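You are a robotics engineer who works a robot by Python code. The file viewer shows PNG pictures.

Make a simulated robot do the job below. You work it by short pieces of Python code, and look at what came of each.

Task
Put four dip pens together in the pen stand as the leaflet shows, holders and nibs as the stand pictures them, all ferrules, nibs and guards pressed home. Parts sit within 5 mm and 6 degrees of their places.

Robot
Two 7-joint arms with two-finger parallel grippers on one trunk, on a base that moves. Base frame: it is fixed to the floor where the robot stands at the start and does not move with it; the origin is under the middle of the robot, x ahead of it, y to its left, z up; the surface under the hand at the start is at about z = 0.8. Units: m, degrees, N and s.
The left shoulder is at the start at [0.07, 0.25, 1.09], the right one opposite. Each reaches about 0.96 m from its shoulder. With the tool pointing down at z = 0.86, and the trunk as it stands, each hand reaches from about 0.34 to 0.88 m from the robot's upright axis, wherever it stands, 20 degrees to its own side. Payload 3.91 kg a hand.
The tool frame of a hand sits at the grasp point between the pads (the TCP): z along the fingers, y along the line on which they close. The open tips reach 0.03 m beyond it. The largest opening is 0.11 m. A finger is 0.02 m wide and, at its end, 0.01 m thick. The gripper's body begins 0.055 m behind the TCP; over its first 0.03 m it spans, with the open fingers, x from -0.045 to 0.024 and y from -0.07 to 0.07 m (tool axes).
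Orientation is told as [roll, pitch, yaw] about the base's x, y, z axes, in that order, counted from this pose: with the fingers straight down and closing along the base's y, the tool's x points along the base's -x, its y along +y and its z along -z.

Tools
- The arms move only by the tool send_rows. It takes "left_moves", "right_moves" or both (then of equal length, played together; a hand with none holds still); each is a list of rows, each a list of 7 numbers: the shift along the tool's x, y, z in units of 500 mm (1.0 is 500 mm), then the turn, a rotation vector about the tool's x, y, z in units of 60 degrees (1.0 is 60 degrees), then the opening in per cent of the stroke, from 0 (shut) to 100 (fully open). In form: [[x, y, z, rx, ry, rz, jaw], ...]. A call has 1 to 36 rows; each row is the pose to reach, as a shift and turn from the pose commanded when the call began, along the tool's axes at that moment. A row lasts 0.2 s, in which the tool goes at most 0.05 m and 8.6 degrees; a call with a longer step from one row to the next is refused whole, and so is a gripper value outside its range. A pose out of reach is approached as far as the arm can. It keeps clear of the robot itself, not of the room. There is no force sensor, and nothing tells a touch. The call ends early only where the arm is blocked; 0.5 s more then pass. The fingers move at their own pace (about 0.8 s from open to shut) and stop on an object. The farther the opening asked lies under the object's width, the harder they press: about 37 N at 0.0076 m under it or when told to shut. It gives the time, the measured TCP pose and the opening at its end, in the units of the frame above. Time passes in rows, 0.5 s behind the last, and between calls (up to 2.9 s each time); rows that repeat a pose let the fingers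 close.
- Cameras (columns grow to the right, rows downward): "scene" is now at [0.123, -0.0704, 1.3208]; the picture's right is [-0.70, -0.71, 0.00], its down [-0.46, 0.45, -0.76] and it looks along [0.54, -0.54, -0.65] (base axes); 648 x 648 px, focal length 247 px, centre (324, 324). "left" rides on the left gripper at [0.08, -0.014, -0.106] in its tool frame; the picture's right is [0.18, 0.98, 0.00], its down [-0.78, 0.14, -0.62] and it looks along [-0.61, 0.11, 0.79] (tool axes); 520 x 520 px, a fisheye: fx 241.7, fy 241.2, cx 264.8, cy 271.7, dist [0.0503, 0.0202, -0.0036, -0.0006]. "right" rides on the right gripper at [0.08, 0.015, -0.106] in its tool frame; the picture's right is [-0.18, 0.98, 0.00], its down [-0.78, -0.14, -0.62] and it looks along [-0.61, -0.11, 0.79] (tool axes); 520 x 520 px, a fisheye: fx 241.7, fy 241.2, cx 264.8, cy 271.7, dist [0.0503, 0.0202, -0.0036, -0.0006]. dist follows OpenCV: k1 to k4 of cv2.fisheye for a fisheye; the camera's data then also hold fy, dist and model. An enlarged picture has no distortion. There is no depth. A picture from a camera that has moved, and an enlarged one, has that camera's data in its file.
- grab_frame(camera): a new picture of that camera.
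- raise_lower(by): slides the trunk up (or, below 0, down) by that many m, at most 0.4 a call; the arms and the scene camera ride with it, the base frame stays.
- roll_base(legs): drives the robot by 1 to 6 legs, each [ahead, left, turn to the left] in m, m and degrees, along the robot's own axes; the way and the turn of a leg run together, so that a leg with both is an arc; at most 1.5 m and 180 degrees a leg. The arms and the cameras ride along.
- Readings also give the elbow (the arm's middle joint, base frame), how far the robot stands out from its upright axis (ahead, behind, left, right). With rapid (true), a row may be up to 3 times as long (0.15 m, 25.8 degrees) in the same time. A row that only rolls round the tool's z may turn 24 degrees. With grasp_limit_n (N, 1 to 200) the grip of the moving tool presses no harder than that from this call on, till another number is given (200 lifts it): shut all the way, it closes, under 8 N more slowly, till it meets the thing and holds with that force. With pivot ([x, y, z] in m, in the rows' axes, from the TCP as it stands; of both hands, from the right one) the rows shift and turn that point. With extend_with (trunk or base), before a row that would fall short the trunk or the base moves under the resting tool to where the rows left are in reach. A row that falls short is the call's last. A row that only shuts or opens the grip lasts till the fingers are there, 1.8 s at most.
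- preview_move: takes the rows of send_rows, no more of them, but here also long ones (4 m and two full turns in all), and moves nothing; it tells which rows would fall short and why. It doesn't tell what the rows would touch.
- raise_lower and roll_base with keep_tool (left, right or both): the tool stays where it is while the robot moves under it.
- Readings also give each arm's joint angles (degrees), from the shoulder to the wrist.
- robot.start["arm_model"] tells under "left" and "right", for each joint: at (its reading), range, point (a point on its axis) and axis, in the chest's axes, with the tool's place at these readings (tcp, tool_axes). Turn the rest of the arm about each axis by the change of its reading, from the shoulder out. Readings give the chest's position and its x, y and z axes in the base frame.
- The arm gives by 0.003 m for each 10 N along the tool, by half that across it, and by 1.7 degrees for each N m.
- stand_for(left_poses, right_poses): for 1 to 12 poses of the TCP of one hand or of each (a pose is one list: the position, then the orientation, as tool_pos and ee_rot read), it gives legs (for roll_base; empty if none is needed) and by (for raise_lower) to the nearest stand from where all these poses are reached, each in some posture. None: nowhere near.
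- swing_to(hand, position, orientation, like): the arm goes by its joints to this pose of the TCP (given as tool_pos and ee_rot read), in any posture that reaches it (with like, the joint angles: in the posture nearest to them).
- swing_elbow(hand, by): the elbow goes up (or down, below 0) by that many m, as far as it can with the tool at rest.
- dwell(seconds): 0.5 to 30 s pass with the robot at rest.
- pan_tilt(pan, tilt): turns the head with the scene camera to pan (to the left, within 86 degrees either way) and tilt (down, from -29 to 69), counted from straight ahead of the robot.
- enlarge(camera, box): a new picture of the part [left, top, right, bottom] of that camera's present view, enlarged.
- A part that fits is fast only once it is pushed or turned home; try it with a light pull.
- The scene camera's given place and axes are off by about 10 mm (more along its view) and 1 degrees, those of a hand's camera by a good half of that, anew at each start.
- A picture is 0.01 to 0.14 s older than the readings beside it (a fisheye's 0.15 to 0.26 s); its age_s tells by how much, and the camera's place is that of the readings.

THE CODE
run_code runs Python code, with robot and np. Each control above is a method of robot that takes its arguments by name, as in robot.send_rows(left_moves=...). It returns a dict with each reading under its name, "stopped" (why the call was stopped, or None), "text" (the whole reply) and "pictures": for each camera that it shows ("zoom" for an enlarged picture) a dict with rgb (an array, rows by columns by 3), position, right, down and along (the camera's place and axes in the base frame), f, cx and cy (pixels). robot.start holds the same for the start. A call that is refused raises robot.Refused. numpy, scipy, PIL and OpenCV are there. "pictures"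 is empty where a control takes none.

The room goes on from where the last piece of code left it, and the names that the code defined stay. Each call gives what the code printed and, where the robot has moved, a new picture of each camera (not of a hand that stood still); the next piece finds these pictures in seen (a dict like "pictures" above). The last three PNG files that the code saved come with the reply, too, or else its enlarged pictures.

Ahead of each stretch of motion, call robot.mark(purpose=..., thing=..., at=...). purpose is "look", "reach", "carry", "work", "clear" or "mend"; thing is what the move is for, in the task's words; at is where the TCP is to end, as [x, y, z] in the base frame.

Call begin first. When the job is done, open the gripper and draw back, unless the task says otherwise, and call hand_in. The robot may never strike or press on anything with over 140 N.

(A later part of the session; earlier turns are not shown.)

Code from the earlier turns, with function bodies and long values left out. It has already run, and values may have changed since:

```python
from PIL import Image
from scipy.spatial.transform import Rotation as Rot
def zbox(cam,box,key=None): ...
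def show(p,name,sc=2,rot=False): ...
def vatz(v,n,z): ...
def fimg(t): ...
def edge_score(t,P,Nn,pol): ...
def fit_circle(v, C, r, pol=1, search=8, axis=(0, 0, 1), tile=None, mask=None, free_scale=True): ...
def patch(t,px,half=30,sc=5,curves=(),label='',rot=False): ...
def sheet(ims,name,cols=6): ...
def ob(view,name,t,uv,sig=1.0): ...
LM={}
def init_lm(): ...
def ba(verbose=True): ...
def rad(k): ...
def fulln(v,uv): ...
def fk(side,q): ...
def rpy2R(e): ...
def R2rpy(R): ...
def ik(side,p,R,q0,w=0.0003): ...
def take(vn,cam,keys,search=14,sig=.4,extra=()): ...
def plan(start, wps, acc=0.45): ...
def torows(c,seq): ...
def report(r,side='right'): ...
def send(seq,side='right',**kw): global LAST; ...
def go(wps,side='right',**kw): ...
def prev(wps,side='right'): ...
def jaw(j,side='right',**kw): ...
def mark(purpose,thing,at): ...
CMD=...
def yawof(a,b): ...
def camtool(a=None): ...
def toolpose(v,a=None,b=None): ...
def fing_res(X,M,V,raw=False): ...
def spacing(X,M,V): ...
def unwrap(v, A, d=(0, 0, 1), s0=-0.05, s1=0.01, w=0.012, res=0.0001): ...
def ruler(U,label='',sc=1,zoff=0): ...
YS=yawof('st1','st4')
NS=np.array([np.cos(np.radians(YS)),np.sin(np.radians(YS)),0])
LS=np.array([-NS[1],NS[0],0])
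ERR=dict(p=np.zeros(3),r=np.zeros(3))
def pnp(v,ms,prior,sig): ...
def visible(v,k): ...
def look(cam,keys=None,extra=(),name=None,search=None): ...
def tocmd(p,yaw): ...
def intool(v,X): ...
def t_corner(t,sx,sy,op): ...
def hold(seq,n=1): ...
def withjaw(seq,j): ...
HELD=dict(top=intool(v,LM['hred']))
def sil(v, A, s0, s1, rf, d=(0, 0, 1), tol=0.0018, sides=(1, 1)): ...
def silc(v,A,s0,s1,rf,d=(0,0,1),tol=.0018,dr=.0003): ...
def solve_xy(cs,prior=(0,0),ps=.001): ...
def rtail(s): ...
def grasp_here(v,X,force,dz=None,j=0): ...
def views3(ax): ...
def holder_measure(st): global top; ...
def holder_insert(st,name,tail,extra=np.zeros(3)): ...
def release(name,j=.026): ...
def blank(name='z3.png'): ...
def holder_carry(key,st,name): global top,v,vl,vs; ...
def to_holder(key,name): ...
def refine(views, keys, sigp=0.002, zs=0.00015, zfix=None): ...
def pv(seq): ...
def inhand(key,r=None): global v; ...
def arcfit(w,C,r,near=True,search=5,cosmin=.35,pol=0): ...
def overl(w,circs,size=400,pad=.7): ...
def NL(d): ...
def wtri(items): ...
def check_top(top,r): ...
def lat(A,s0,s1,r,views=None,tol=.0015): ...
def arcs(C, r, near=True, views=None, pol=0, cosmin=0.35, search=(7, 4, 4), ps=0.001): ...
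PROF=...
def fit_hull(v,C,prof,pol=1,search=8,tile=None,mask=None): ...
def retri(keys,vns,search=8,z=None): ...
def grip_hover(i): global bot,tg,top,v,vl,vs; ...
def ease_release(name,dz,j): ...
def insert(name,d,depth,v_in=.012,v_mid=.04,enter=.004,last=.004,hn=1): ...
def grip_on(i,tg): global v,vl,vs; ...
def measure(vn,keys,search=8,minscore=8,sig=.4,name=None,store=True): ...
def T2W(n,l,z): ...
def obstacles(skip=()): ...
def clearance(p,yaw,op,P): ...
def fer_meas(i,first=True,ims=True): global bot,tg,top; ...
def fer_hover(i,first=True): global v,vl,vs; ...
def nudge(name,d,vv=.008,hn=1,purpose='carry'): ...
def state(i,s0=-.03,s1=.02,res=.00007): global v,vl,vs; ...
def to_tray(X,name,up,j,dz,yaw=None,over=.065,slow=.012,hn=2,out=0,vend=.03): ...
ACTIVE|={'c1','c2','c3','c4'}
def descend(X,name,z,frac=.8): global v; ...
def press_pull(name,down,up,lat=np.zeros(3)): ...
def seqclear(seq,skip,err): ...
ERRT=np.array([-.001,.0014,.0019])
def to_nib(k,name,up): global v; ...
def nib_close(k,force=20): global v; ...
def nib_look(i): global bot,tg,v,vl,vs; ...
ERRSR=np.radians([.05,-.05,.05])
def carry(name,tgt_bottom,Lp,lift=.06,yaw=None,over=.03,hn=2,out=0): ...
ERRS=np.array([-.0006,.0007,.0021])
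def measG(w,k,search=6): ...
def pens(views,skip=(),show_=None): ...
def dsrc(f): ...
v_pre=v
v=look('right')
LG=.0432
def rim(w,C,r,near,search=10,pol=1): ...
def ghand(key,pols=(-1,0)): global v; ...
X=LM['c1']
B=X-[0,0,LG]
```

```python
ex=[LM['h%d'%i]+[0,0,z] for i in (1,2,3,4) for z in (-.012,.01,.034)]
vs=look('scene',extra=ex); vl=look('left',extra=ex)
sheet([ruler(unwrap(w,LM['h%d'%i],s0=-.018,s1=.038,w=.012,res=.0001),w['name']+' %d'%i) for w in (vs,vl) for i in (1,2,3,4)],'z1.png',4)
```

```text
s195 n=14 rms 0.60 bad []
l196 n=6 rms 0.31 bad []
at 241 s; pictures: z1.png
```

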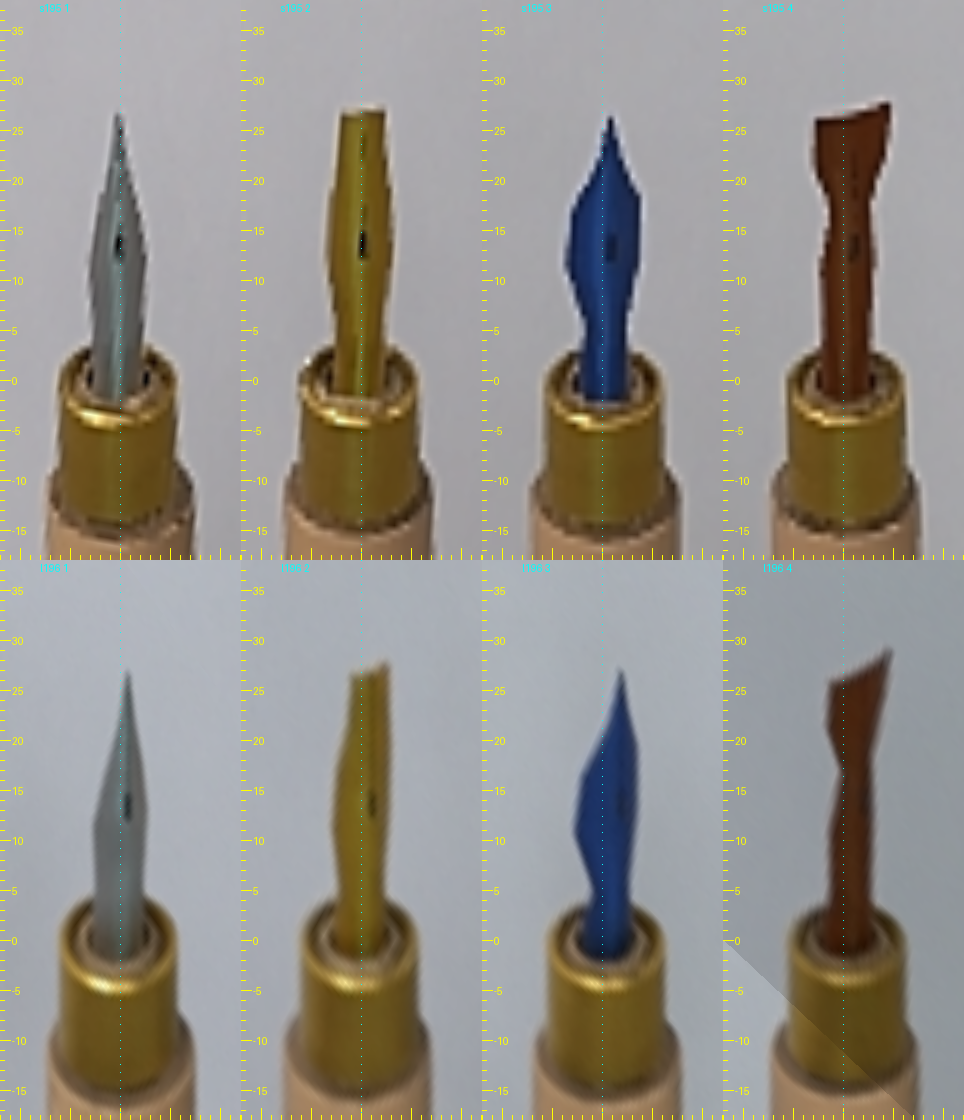

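```python
def gcarry(i,zb,dxy=np.zeros(3),hn=2,go=True,lift=.06):
    k='G%d'%i
    A=np.r_[(LM[k][:2]+LM['h%d'%i][:2])/2,LM['h%d'%i][2]]+dxy
    p0=CMD['right']['p'].copy(); Rt=rpy2R([0,0,YS])
    a=Rt@HELD['ax']; a/=np.linalg.norm(a)
    if np.hypot(*a[:2])>.01: Rt=Rot.from_rotvec(np.cross(a,[0,0,1])).as_matrix()@Rt
    R=Rot.from_rotvec(-ERRSR).as_matrix()@Rt
    base=A-Rt@(HELD['top']-LG*HELD['ax'])      # TCP with the guard's mouth at the holder top
    p=base-ERRS; Z=lambda z:np.array([0,0,z])
    wps=[dict(p=p0+Z(.016),v=.05),dict(p=p0+Z(lift),v=.15,b=.015),
         dict(p=p+Z(.062)-.09*NS,R=R,v=.24,b=.07),dict(p=p+Z(.062),v=.15,b=.018)]
    if zb<.028: wps+=[dict(p=p+Z(.034),v=.045),dict(p=p+Z(.026),v=.02),dict(p=p+Z(zb+.005),v=.03),dict(p=p+Z(zb),v=.012)]
    else: wps+=[dict(p=p+Z(zb+.008),v=.05),dict(p=p+Z(zb),v=.012)]
    seq=hold(plan(CMD['right'],wps),hn)
    if not go:
        for s in seq: print(NL(s['p']-p))
        return
    assert pv(seq); mark('carry','guard',base+Z(zb)); send(seq)
    ERR['p']=ERRS.copy(); ERR['r']=ERRSR.copy()
gcarry(1,.003,go=False)
```

```text
[-316.75 -100.11 -146.5 ]
[-316.75 -100.11 -136.91]
[-316.75 -100.11 -118.4 ]
[-312.25  -98.12  -92.37]
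[-283.69  -85.51  -70.66]
[-248.03  -69.77  -46.24]
[-212.38  -54.03  -21.82]
[-176.72  -38.29    2.6 ]
[-140.38  -22.27   27.45]
[-99.97  -7.97  49.64]
[-72.67  -2.13  58.69]
[-49.37  -0.06  61.91]
[-21.82   0.    62.  ]
[-5.44 -0.   58.35]
[-1.64 -0.   53.23]
[-0.07 -0.   46.18]
[ 0.    0.   37.63]
[ 0.    0.   32.05]
[ 0.    0.   28.22]
[ 0.    0.   23.69]
[ 0.    0.   17.94]
[ 0.   0.  12.2]
[0.   0.   7.43]
[0.   0.   5.13]
[0. 0. 3.]
[0. 0. 3.]
[0. 0. 3.]
at 241 s; pictures: none, as the robot has not moved
```

```python
gcarry(1,.003)
def g_look(i,s0=-.018,s1=.03):
    global v,vs,vl
    k='h%d'%i
    v,vs,vl=views3([LM[k]+[0,0,z] for z in (-.03,-.012,0,.02,.045)])
    bot=v['pt']+v['Rt']@(HELD['top']-LG*HELD['ax'])
    print('predicted mouth',NL(bot-LM[k]))
    im1=zbox('right',[227,215,307,295])
    sheet([ruler(unwrap(w,LM[k],s0=s0,s1=s1,w=.011,res=.00006),w['name']) for w in (v,vs,vl)]+[Image.fromarray(np.vstack([HELD['im0']['rgb'][:480,90:430],im1['rgb'][:480,90:430]]))],'z1.png',4)
    return bot
bot=g_look(1)
```

```text
27 every row is in reach
t 246.8 cmd [ 0.8688 -0.4016  1.0157] [ -0.07   0.02 -27.68] | read-cmd mm [-0.1  1.6  0.4] [0.2 0.1 0.2] open 0.0142 q [72.4, 43.4, -60.0, 62.9, 70.3, -99.1, 42.0] chest z 1.2396 
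r197 n=4 rms 0.56 bad [] | tool [ 0.8677 -0.4012  1.018 ] err mm [-1.07  0.38  2.31] deg [ 0.07 -0.03  0.09] sd [0.66 0.52 0.37]
s198 n=15 rms 0.64 bad []
l199 n=6 rms 0.35 bad []
predicted mouth [-0.43 -0.5   3.22]
at 247 s; pictures: scene, right, z1.png
```

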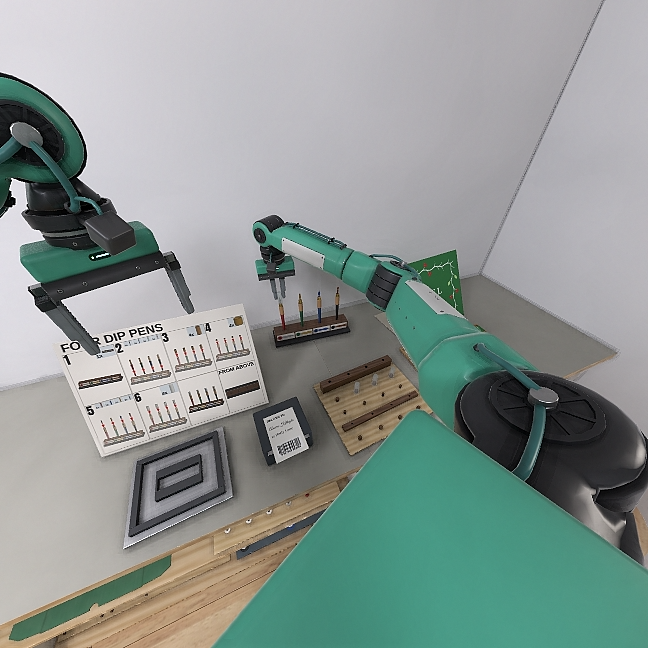

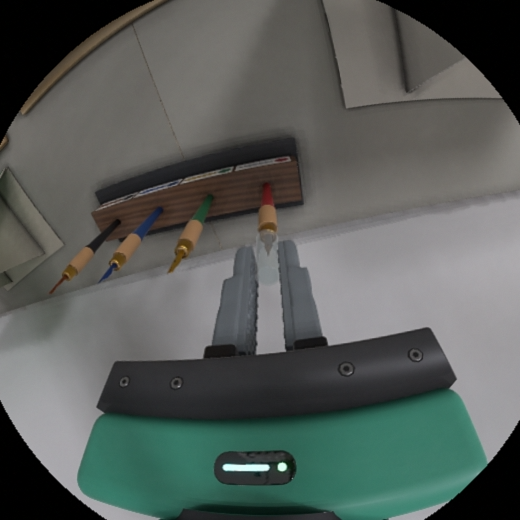

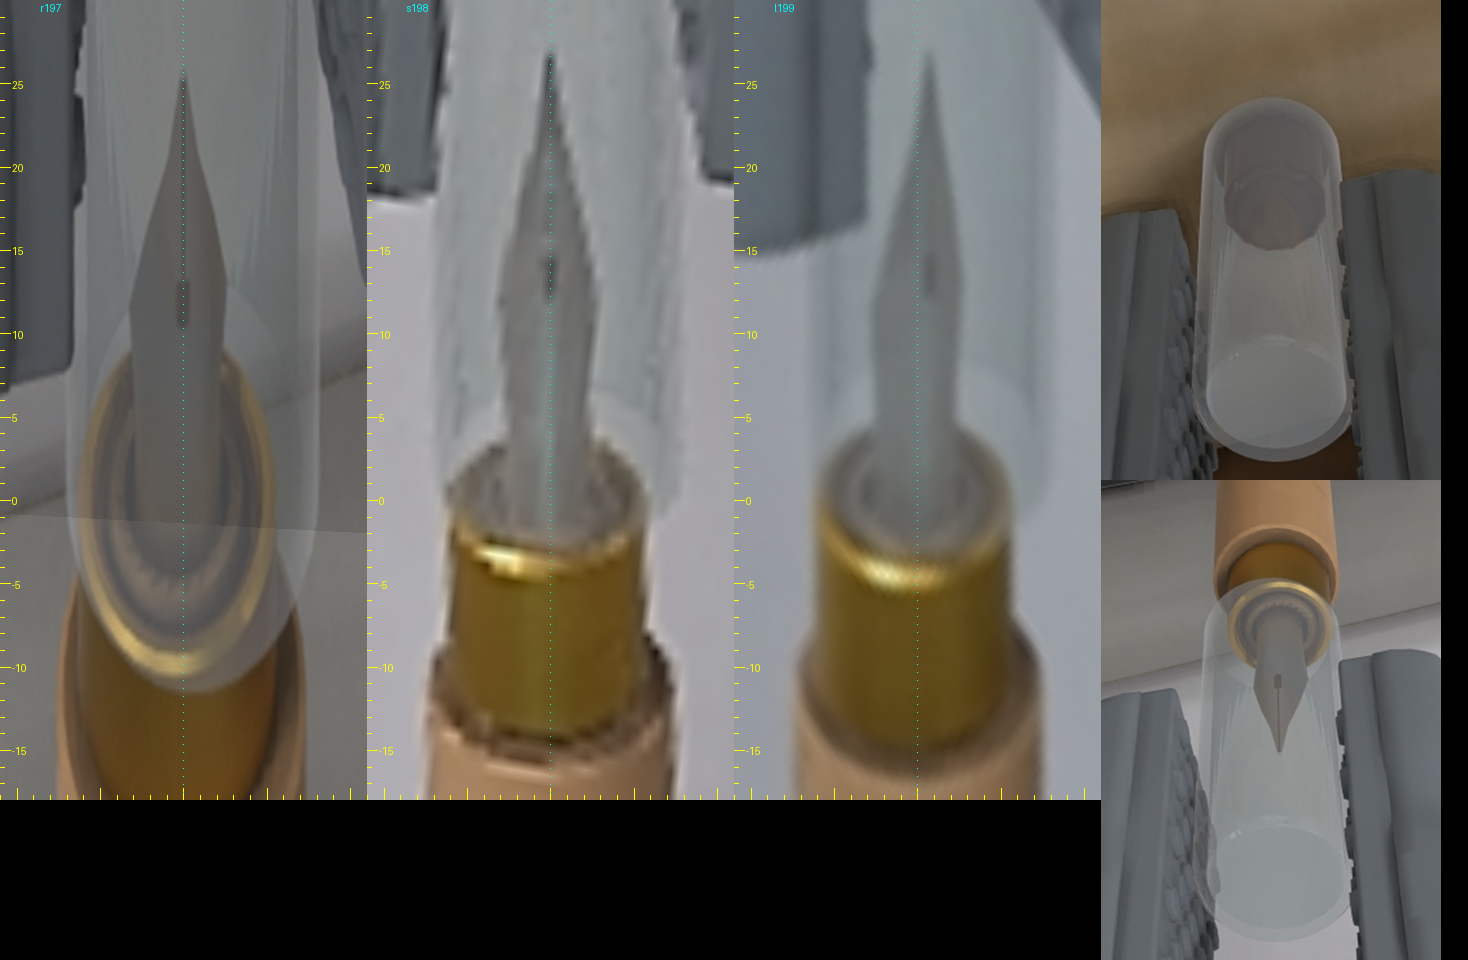

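```python
def g_meas(i,bot):
    k='h%d'%i; Hh=LM[k]
    pens([vs,vl,v])
    bot=v['pt']+v['Rt']@(HELD['top']-LG*HELD['ax'])
    print('tool err',np.round((v['pt']-CMD['right']['p'])*1e3,2),'mouth - G',NL(bot-LM['G%d'%i]-[0,0,.011]),'G-h',NL(LM['G%d'%i]-Hh))
    M,m1=rim(v,bot,.0075,True,pol=0,search=5)
    Gt,m2=rim(v,LM['G%d'%i],.0075,True,pol=0,search=5)
    print('mouth by rim',NL(M-Hh),'cork top by rim',NL(Gt-Hh),'in hand',np.round(intool(v,M)*1e3,2),m1['res'],m2['res'])
    f=lat(Hh,-.009,-.003,.006)
    print('mouth - ferrule',NL(M-Hh-f))
    sheet([patch(m['tile'],m['px'],100,3,[m['P']],'',rot=True) for m in (m1,m2)],'z2.png')
g_meas(1,bot)
print(PROF)
```

```text
G1 N,L,z [ -0.15  -0.04 106.99] sd [0.19 0.19 0.08] seen ['s198', 'l199', 'r197']
   G2 N,L,z [  0.4   -0.14 107.  ] sd [0.18 0.2  0.08] seen ['s198', 'l199', 'r197']
   G3 N,L,z [ -0.83   0.02 107.01] sd [0.17 0.2  0.08] seen ['s198', 'l199', 'r197']
   G4 N,L,z [ -0.17  -0.13 106.99] sd [0.18 0.22 0.08] seen ['s198', 'l199', 'r197']
   cost 3.2
   err [-1.565   0.5603  2.4738] [ 0.0188 -0.1741  0.1024]
tool err [-1.57  0.56  2.47] mouth - G [-0.6  -0.6   3.38] G-h [ -0.21   0.06 -11.01]
mouth by rim [-0.69 -0.63  3.37] cork top by rim [  0.47  -0.34 -11.01] in hand [ 0.2  -0.08 52.95] 0.7877406641317395 0.7478695422331259
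    r197 c 0.75 dr 0.20 sc 5    s198 c -0.25 dr -0.06 sc 105    l199 c -0.17 dr -0.11 sc 71 -> NL [ 0.08 -0.28]
mouth - ferrule [-0.78 -0.35  3.37]
{'p': [(-0.006, 0.005), (0.002, 0.005), (0.005, 0.0038), (0.006, 0.003)], 'q': [(-0.006, 0.0039), (0.005, 0.0039), (0.006, 0.0031)], 'c': [(-0.0432, 0.0075), (-0.0005, 0.0075), (0, 0.007)], 'G': [(-0.0322, 0.0075), (0, 0.0075)]}
at 247 s; pictures: z2.png
```

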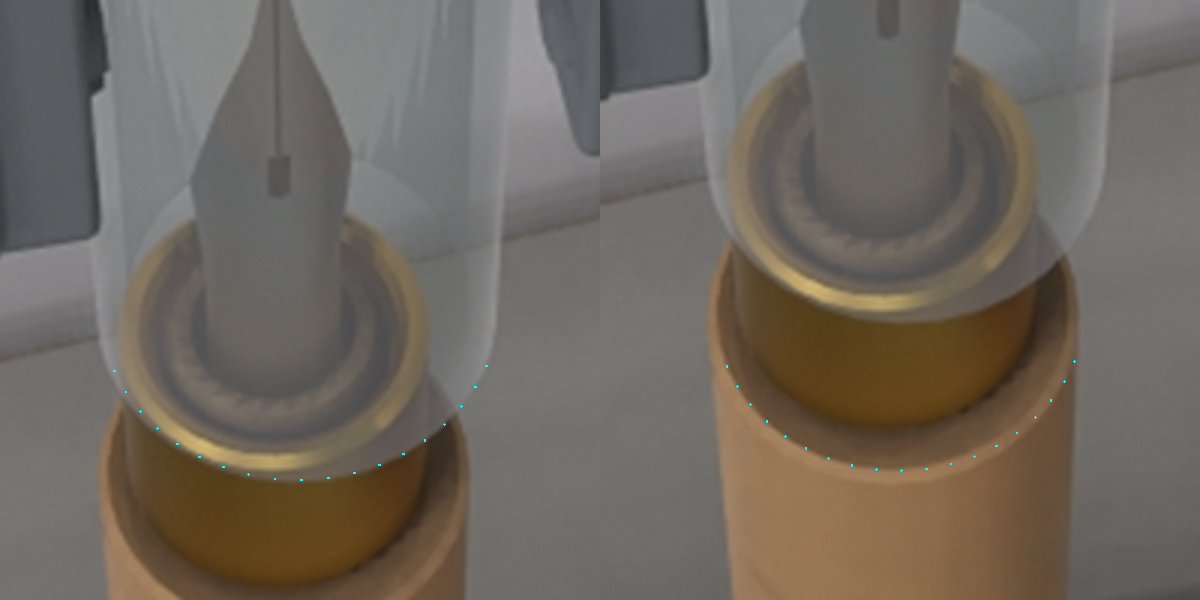

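```python
insert('guard', .00045*NS+.0004*LS-np.array([0,0,.0036]), .0100, v_in=.008, v_mid=.012, hn=1)
bot=g_look(1,s0=-.025,s1=.035)
```

```text
t 249.0 cmd [ 0.8693 -0.4014  1.0021] [ -0.07   0.02 -27.68] | read-cmd mm [-0.9  1.4  1.6] [0.2 0.2 0.2] open 0.014 q [71.3, 43.1, -60.1, 62.2, 69.9, -98.0, 41.6] chest z 1.2395 
r200 n=4 rms 0.32 bad [] | tool [ 0.8681 -0.4009  1.0037] err mm [-1.2   0.54  1.64] deg [ 0.05 -0.21  0.15] sd [0.63 0.49 0.37]
s201 n=15 rms 0.52 bad []
l202 n=6 rms 0.41 bad []
predicted mouth [ -0.02   0.04 -11.06]
at 249 s; pictures: scene, right, z1.png
```

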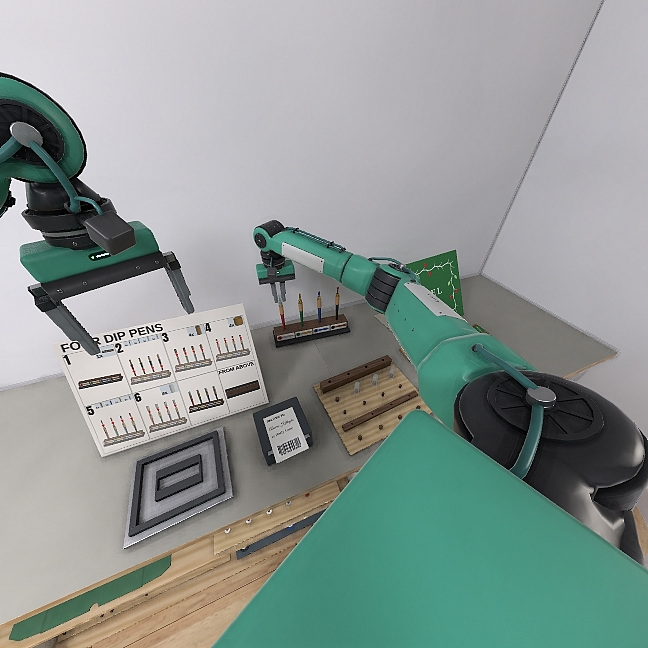

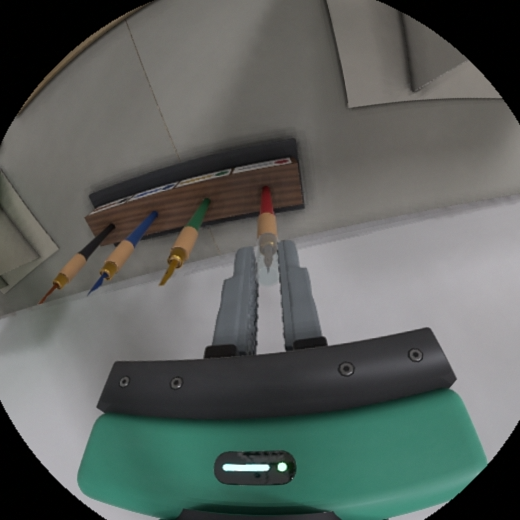

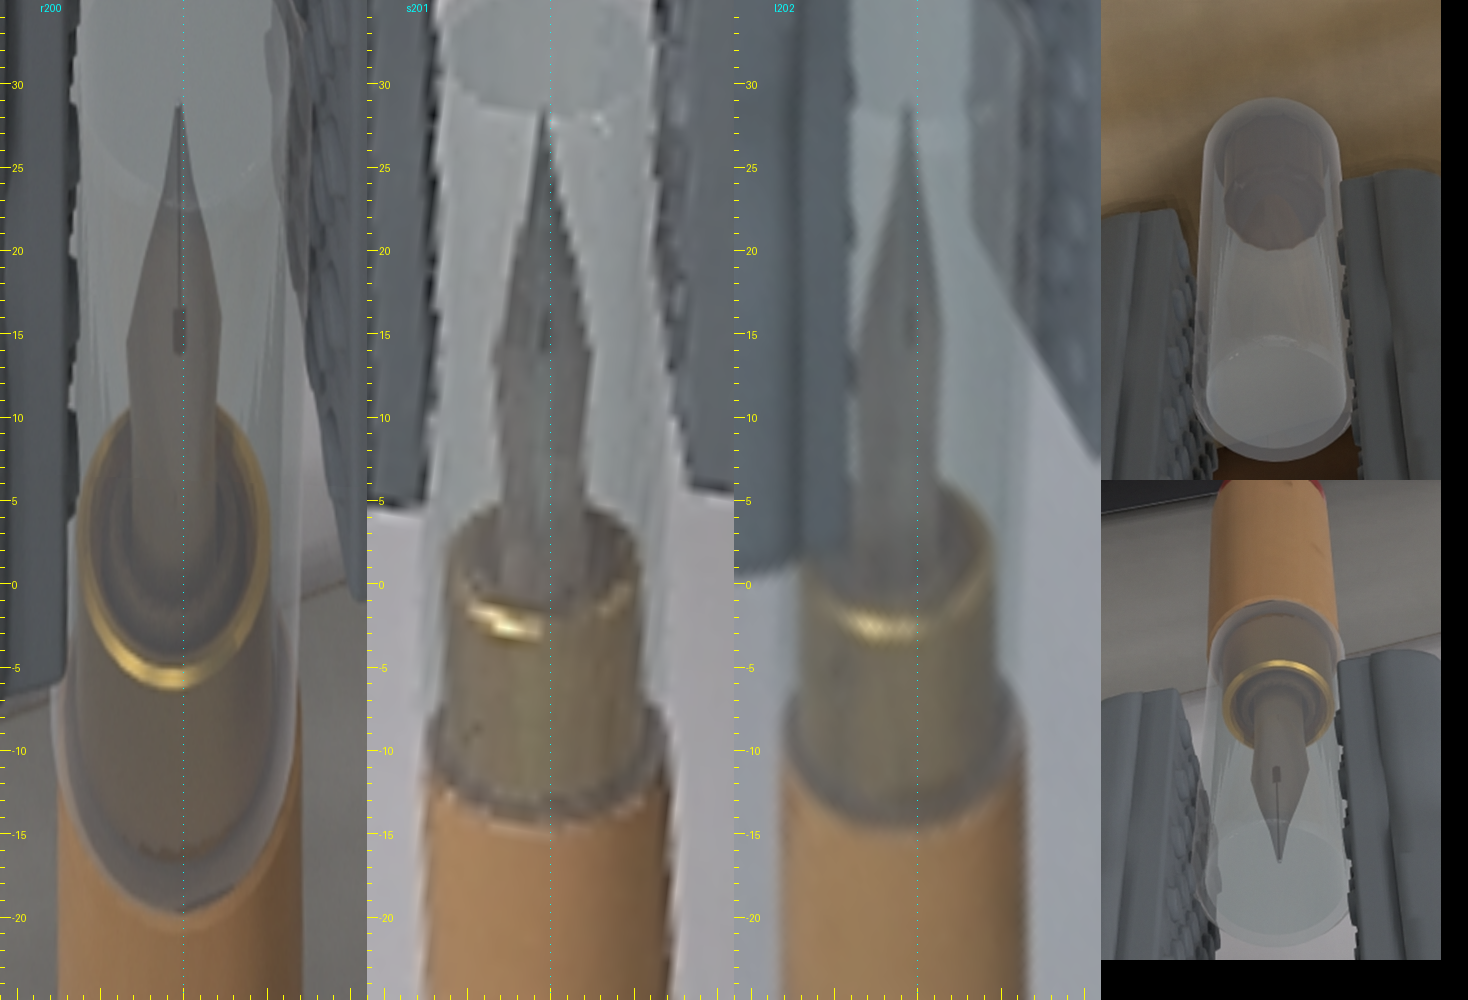

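```python
pens([vs,vl,v],skip=('G1',))
Hh=LM['h1']
print('tool err',np.round((v['pt']-CMD['right']['p'])*1e3,2))
for s0,s1,r in ((-.040,-.034,.0075),(-.026,-.020,.0075),(-.009,-.004,.006)):
    try: print(s0); lat(Hh,s0,s1,r,tol=.003)
    except Exception as e: print(e)
top=v['pt']+v['Rt']@HELD['top']; bot=v['pt']+v['Rt']@(HELD['top']-LG*HELD['ax'])
T,m1=rim(v,top,.007,False,pol=0,search=12); M,m2=rim(v,bot+.002*NS,.0075,True,pol=0,search=10)
print('top',NL(T-Hh),'pred',NL(top-Hh),'mouth',NL(M-Hh),'pred',NL(bot-Hh),m1['res'],m2['res'])
sheet([patch(m['tile'],m['px'],100,3,[m['P']],'',rot=True) for m in (m1,m2)],'z2.png')
sheet([ruler(unwrap(w,Hh,s0=-.06,s1=.04,w=.014,res=.0001),w['name']) for w in (v,vs,vl)],'z1.png',4)
```

```text
G1 N,L,z [  1.46  -0.01 107.  ] sd [0.18 0.19 0.08] seen ['s201', 'l202', 'r200']
   G2 N,L,z [  0.37  -0.12 106.99] sd [0.17 0.2  0.08] seen ['s201', 'l202', 'r200']
   G3 N,L,z [ -0.87   0.02 107.01] sd [0.17 0.2  0.08] seen ['s201', 'l202', 'r200']
   G4 N,L,z [ -0.25  -0.11 106.99] sd [0.18 0.22 0.08] seen ['s201', 'l202', 'r200']
   cost 3.4
   err [-1.0542  0.6372  1.5168] [ 0.0091 -0.1666  0.1446]
tool err [-1.05  0.64  1.52]
-0.04
    r200 c -0.25 dr -0.14 sc 13    s201 c -0.08 dr -0.10 sc 80    l202 c -0.67 dr -0.06 sc 58 -> NL [0.74 0.15]
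-0.026
    r200 c -0.31 dr -0.16 sc 16    s201 c -0.17 dr -0.08 sc 73    l202 c -0.79 dr -0.06 sc 55 -> NL [0.79 0.22]
-0.009
    r200 c -0.27 dr 0.30 sc 6    s201 c -0.44 dr 0.28 sc 37    l202 c -1.23 dr 0.56 sc 28 -> NL [1.07 0.31]
top [ 0.5   0.09 32.02] pred [-0.18  0.18 32.02] mouth [  2.97   0.07 -11.18] pred [  0.05   0.15 -11.18] 0.8659301011589775 0.9864426347623922
at 249 s; pictures: z2.png, z1.png
```

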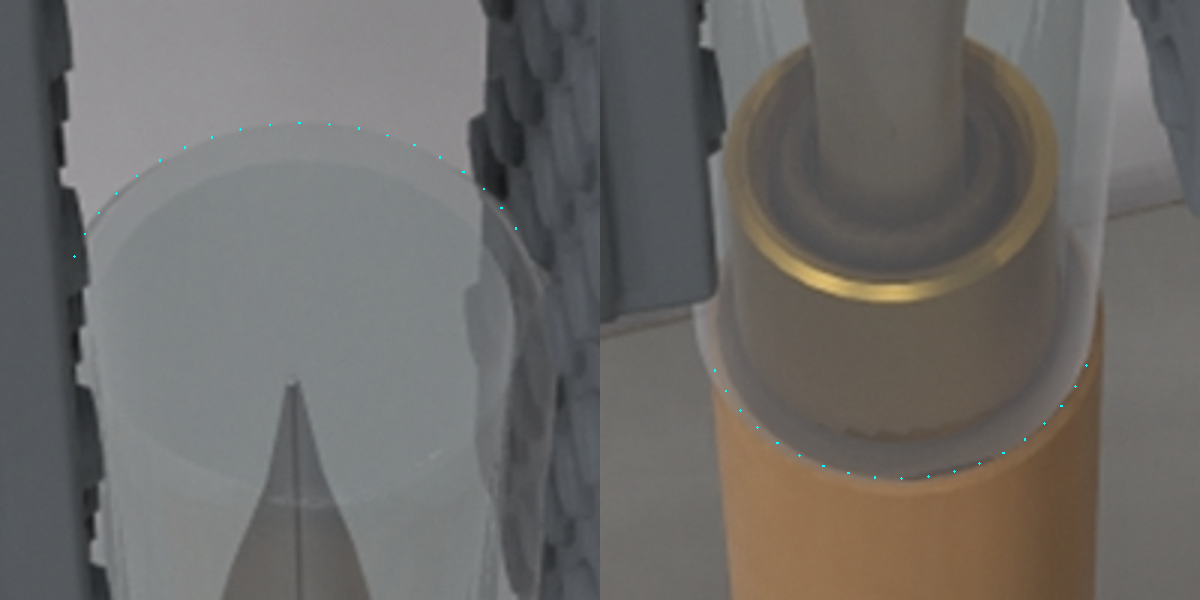

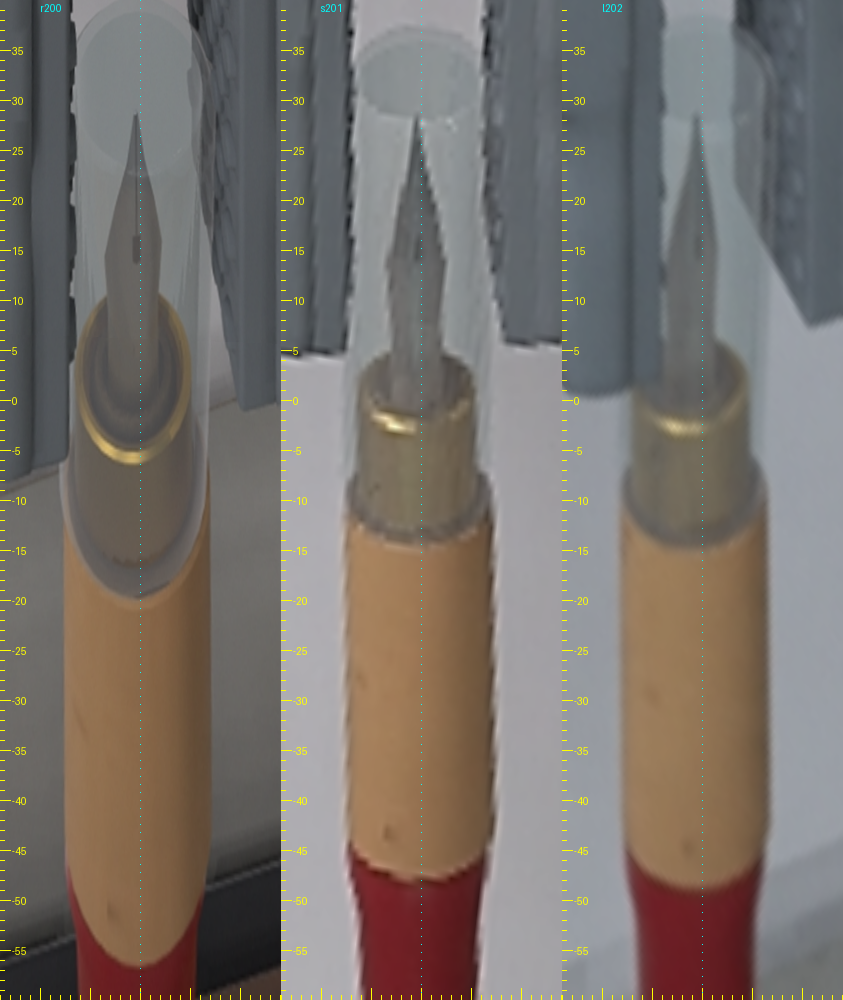

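```python
c=CMD['right']; piv=top+np.array([0,0,.0008])-(v['pt']-c['p'])
Q=Rot.from_rotvec(np.radians(3.0)*LS).as_matrix()
pn=piv+Q@(c['p']-piv)
mark('mend','guard',pn+ERRS)
seq=[dict(p=piv+Rot.from_rotvec(np.radians(a)*LS).as_matrix()@(c['p']-piv),R=Rot.from_rotvec(np.radians(a)*LS).as_matrix()@c['R'],j=c['j']) for a in (.8,2.1,3.0,3.0)]
Tn=Hh+np.array([0,0,.0328])-.0001*NS+.0001*LS; Mn=Hh+np.array([0,0,-.0104])+.0025*NS+.0001*LS
HELD['top']=intool(v,Tn); HELD['ax']=v['Rt'].T@((Tn-Mn)/np.linalg.norm(Tn-Mn))
assert pv(seq); send(seq)
bot=g_look(1,s0=-.025,s1=.04)
pens([vs,vl,v],skip=('G1',))
```

```text
4 every row is in reach
t 250.0 cmd [ 0.8697 -0.4017  1.002 ] [ -0.07   3.02 -27.68] | read-cmd mm [1.3 1.9 1.8] [-0.   0.1  0.2] open 0.0137 q [72.1, 41.7, -60.0, 58.9, 71.1, -99.9, 40.0] chest z 1.2396 
r203 n=4 rms 0.51 bad [] | tool [ 0.8698 -0.4011  1.0039] err mm [0.07 0.54 1.87] deg [-0.12 -0.22  0.21] sd [0.69 0.52 0.38]
s204 n=15 rms 0.51 bad []
l205 n=6 rms 0.40 bad []
predicted mouth [  1.37   0.45 -10.05]
   G1 N,L,z [  0.33   0.33 107.  ] sd [0.18 0.19 0.08] seen ['s204', 'l205', 'r203']
   G2 N,L,z [  0.45  -0.11 106.99] sd [0.17 0.2  0.08] seen ['s204', 'l205', 'r203']
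   G3 N,L,z [ -0.72   0.03 107.  ] sd [0.17 0.2  0.08] seen ['s204', 'l205', 'r203']
   G4 N,L,z [ -0.12  -0.11 106.98] sd [0.18 0.22 0.08] seen ['s204', 'l205', 'r203']
   cost 3.8
   err [-0.2651  1.1031  1.6884] [-0.3115 -0.3471  0.187 ]
at 250 s; pictures: scene, z1.png
```

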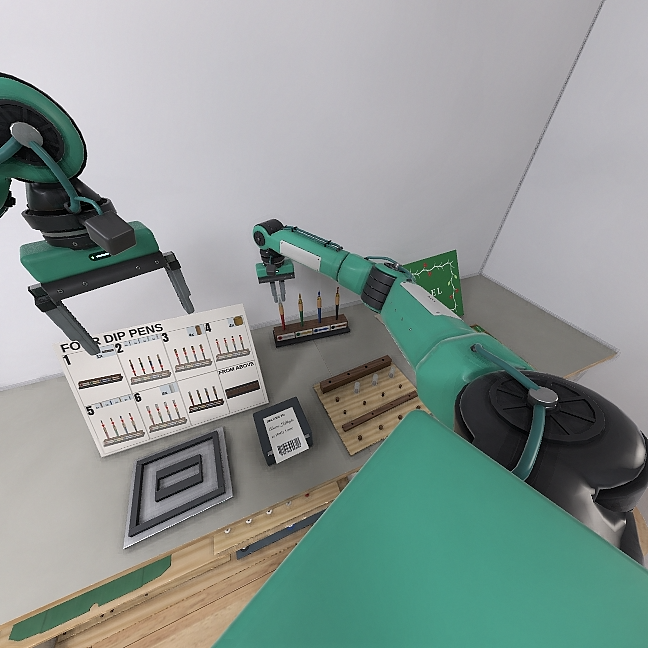

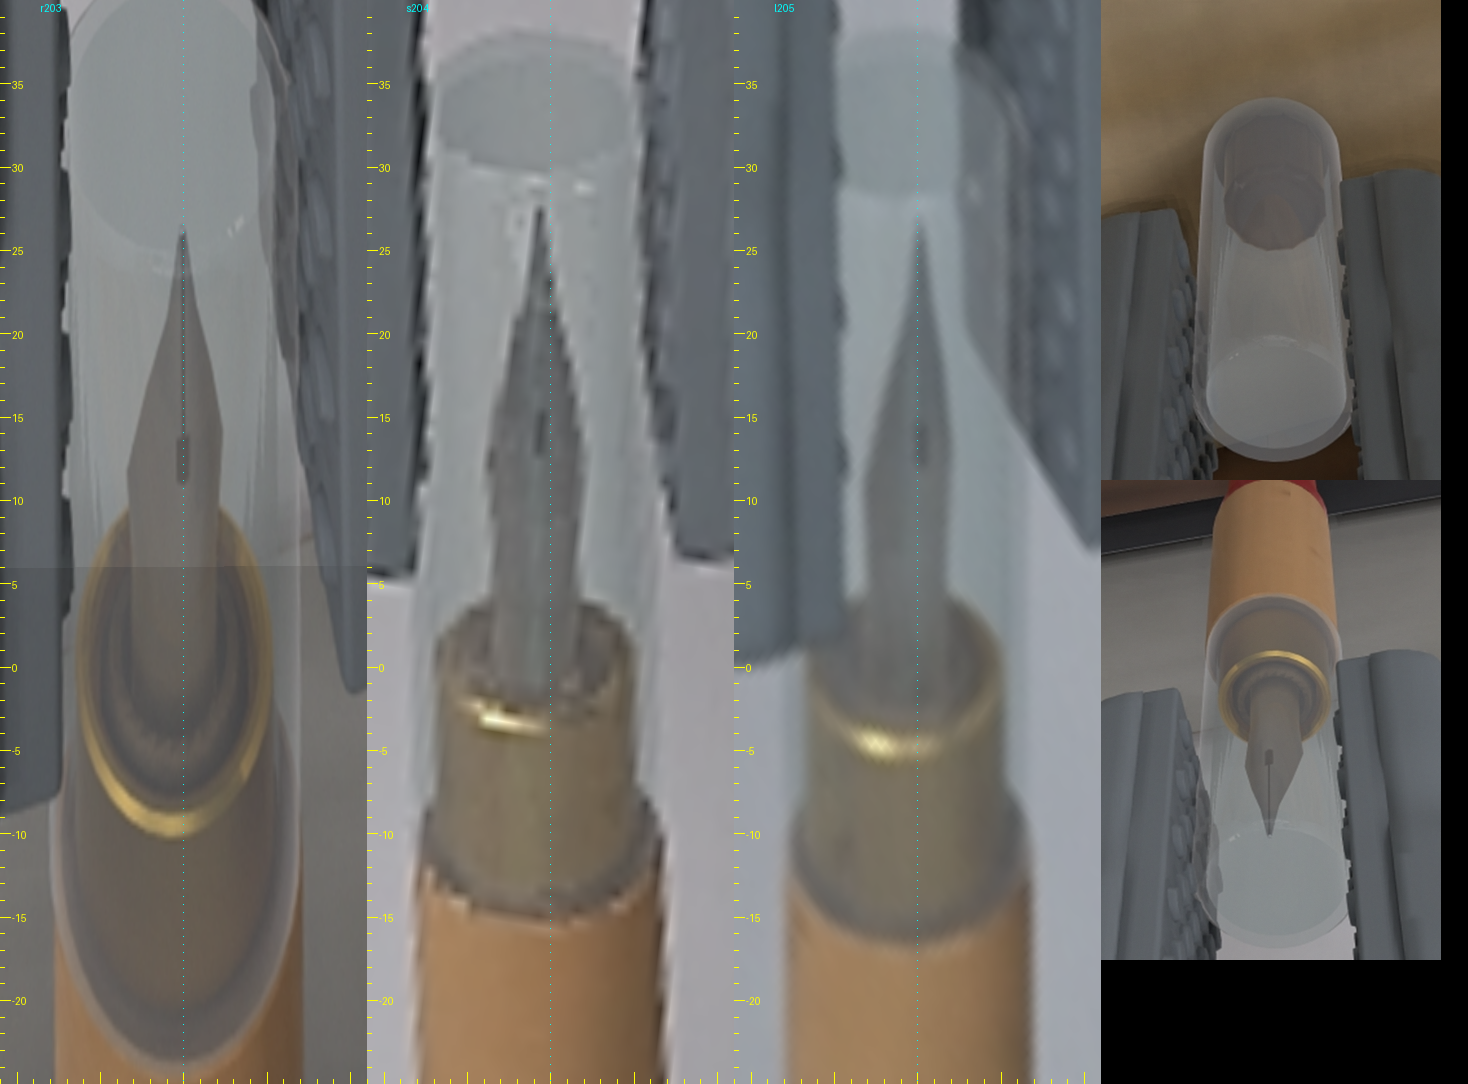

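```python
def g_press(down=.006,up=.004,lat_=np.zeros(3),**kw):
    c=CMD['right']['p']+lat_
    mark('work','guard',c+ERR['p']-[0,0,down])
    s1=hold(plan(CMD['right'],[dict(p=c-[0,0,down],v=.012)]),2)
    s2=hold(plan(s1[-1],[dict(p=c+[0,0,up],v=.02)]),1)
    send(s1+s2,**kw)
g_press(.006,.004,-.0005*NS-.0002*LS,grasp_limit_n=28)
state(1,s0=-.055,s1=.042,res=.0001)
```

```text
t 252.0 cmd [ 0.8692 -0.4016  1.006 ] [ -0.07   3.02 -27.68] | read-cmd mm [ 2.   1.3 -0.1] [-0.   0.1  0.2] open 0.0133 q [72.3, 41.7, -59.8, 59.0, 71.0, -100.3, 40.0] chest z 1.2395 
r206 n=4 rms 0.44 bad [] | tool [ 0.8687 -0.4002  1.0058] err mm [-0.51  1.44 -0.2 ] deg [-0.17 -0.34  0.18] sd [0.63 0.54 0.4 ]
s207 n=15 rms 0.50 bad []
l208 n=6 rms 0.30 bad []
held top (if not slipped) [-0.45  0.85 35.08]
at 252 s; pictures: scene, right, z1.png
```

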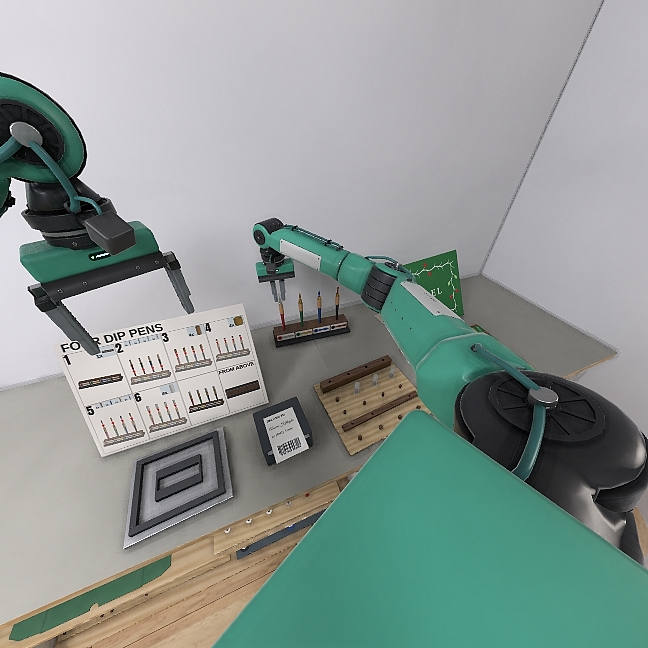

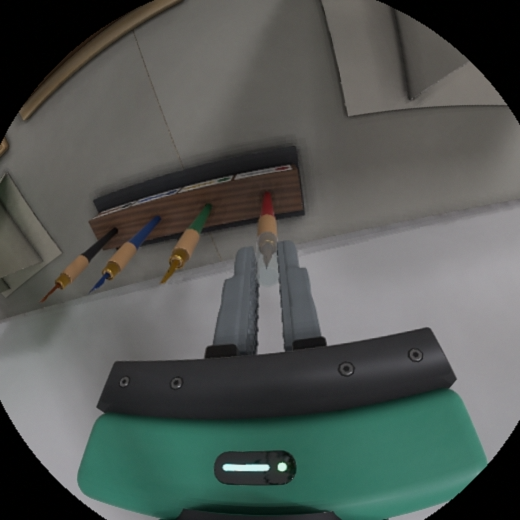

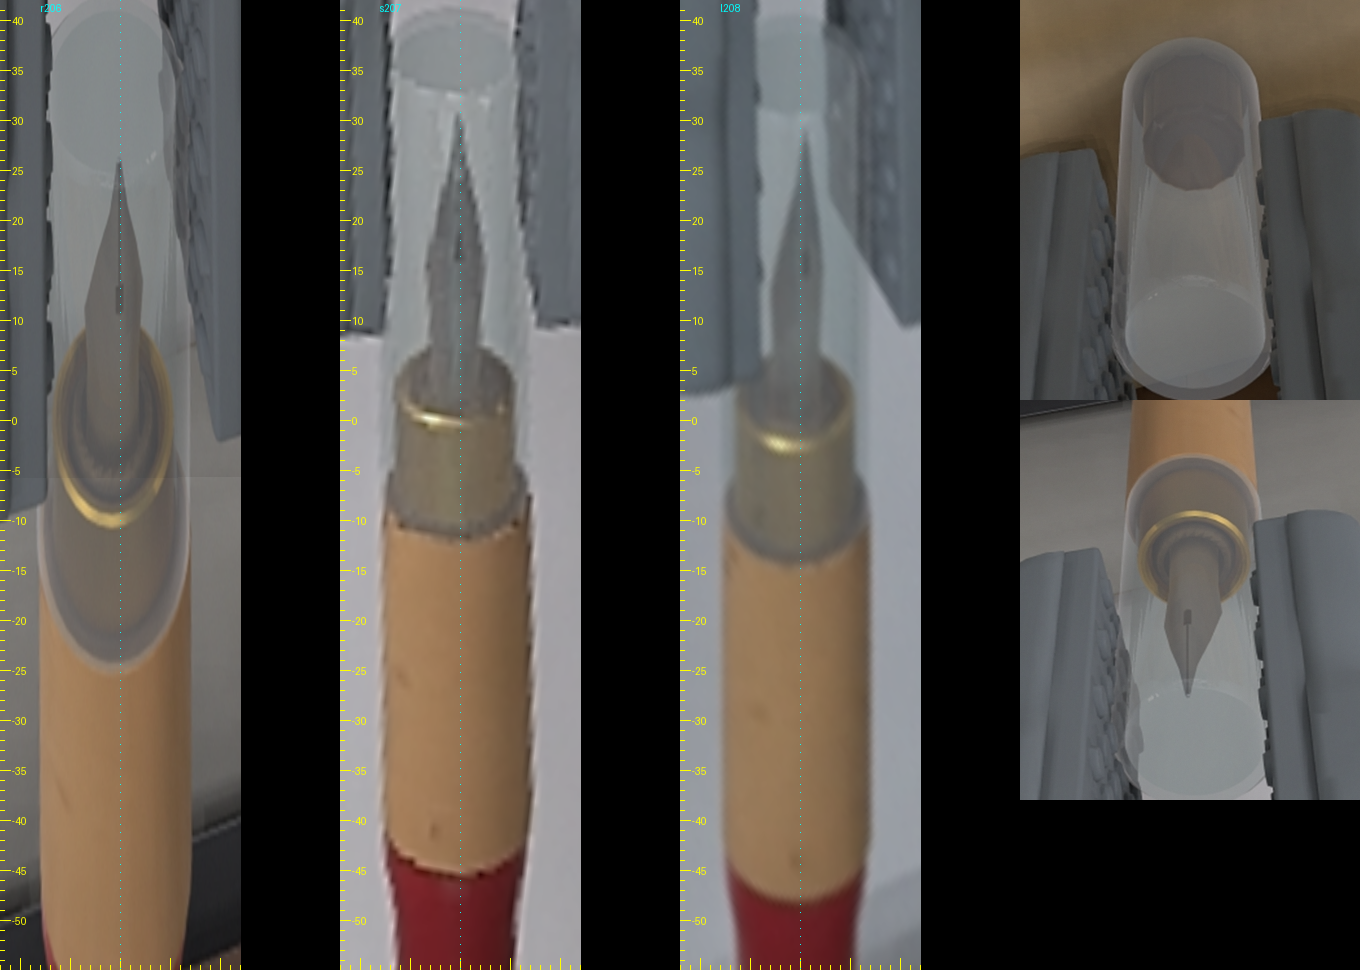

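```python
ease_release('guard',.0042,.026)
v,vs,vl=views3([LM['h1']+[0,0,z] for z in (-.05,-.012,0,.02,.04)])
pens([vs,vl,v])
sheet([ruler(unwrap(w,LM['h1'],s0=-.055,s1=.042,w=.014,res=.0001),w['name']) for w in (v,vs,vl)],'z1.png',4)
```

```text
t 253.0 cmd [ 0.8692 -0.4016  1.0018] [ -0.07   3.02 -27.68] | read-cmd mm [-0.6  1.6  0.5] [ 0.1 -0.2  0.2] open 0.0263 q [71.9, 41.8, -59.8, 59.4, 70.9, -100.0, 40.3] chest z 1.2396 
r209 n=4 rms 0.27 bad [] | tool [ 0.8684 -0.3995  1.0034] err mm [-0.84  2.06  1.58] deg [-0.19 -0.29  0.19] sd [0.63 0.51 0.38]
s210 n=15 rms 0.50 bad []
l211 n=6 rms 0.38 bad []
   G1 N,L,z [ -0.05  -0.22 106.99] sd [0.18 0.19 0.08] seen ['s210', 'l211', 'r209']
   G2 N,L,z [  0.29   0.03 106.99] sd [0.17 0.2  0.08] seen ['s210', 'l211', 'r209']
   G3 N,L,z [ -0.89   0.16 107.  ] sd [0.18 0.21 0.08] seen ['s210', 'l211', 'r209']
   G4 N,L,z [ -0.2   -0.01 106.99] sd [0.18 0.22 0.08] seen ['s210', 'l211', 'r209']
   cost 4.0
   err [-1.1015  2.2527  1.6706] [-0.2406 -0.3704  0.1901]
at 253 s; pictures: scene, right, z1.png
```

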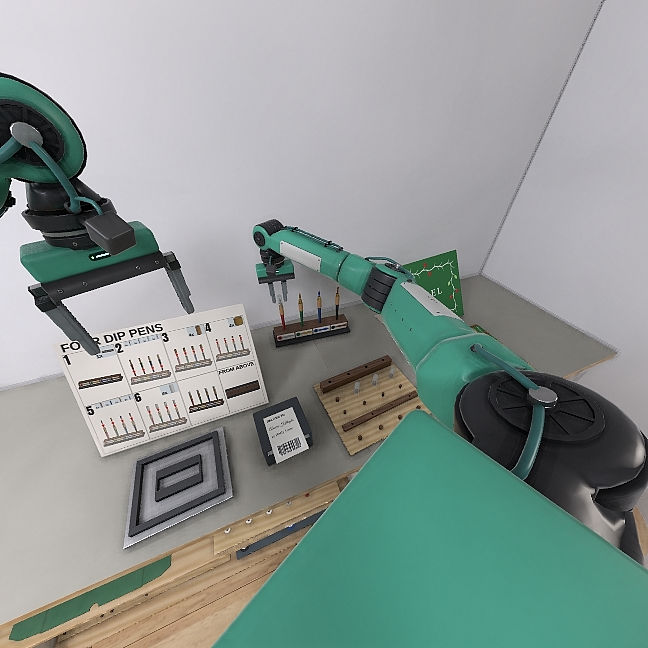

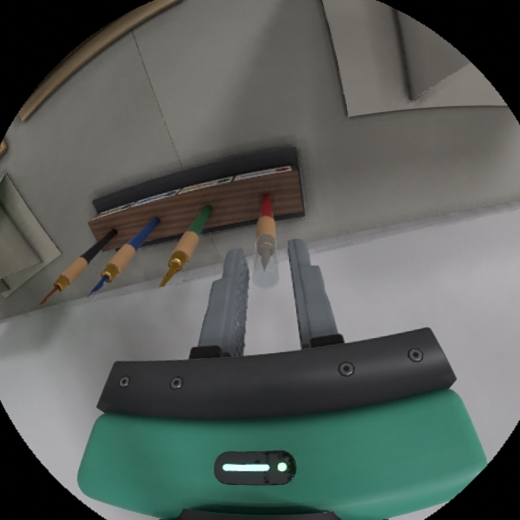

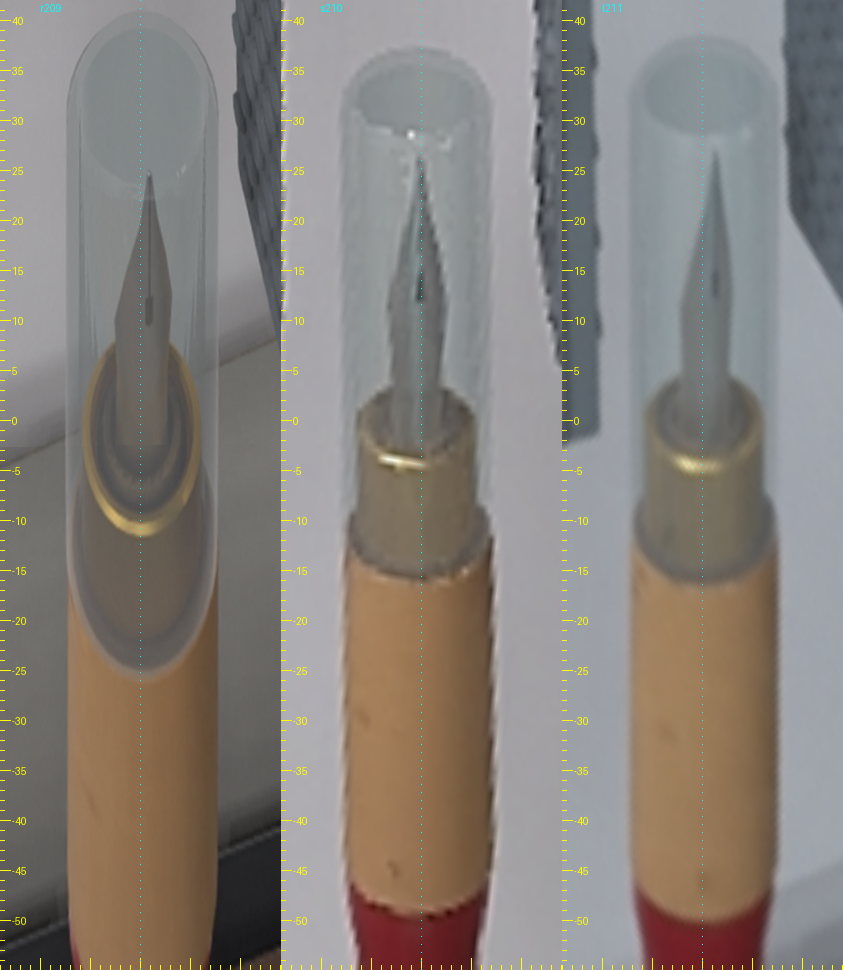

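```python
seq=to_tray(LM['c2'],'guard',.03,.028,.037)
seqclear(seq,('c1','c2'),ERRT)
assert pv(seq); send(seq)
v=look('right'); print(intool(v,LM['c2'])*1e3)
show(zbox('right',[187,175,347,335]),'z1.png',1.2)
```

```text
least clearance 31.7 [ 0.5204 -0.4042  0.8882]
19 every row is in reach
t 256.9 cmd [ 0.5214 -0.4056  0.8863] [ -0.07   0.02 -27.68] | read-cmd mm [-0.7  2.2  2. ] [-0.2  0.1  0.2] open 0.0275 q [36.9, 87.0, -63.9, 124.5, 71.7, -69.8, 67.7] chest z 1.2411 
r212 n=8 rms 0.86 bad [] | tool [ 0.5201 -0.4039  0.8882] err mm [-1.3   1.7   1.87] deg [-0.23 -0.03  0.22] sd [0.33 0.26 0.16]
[-0.3308  0.0342 36.967 ]
at 257 s; pictures: scene, right, z1.png
```

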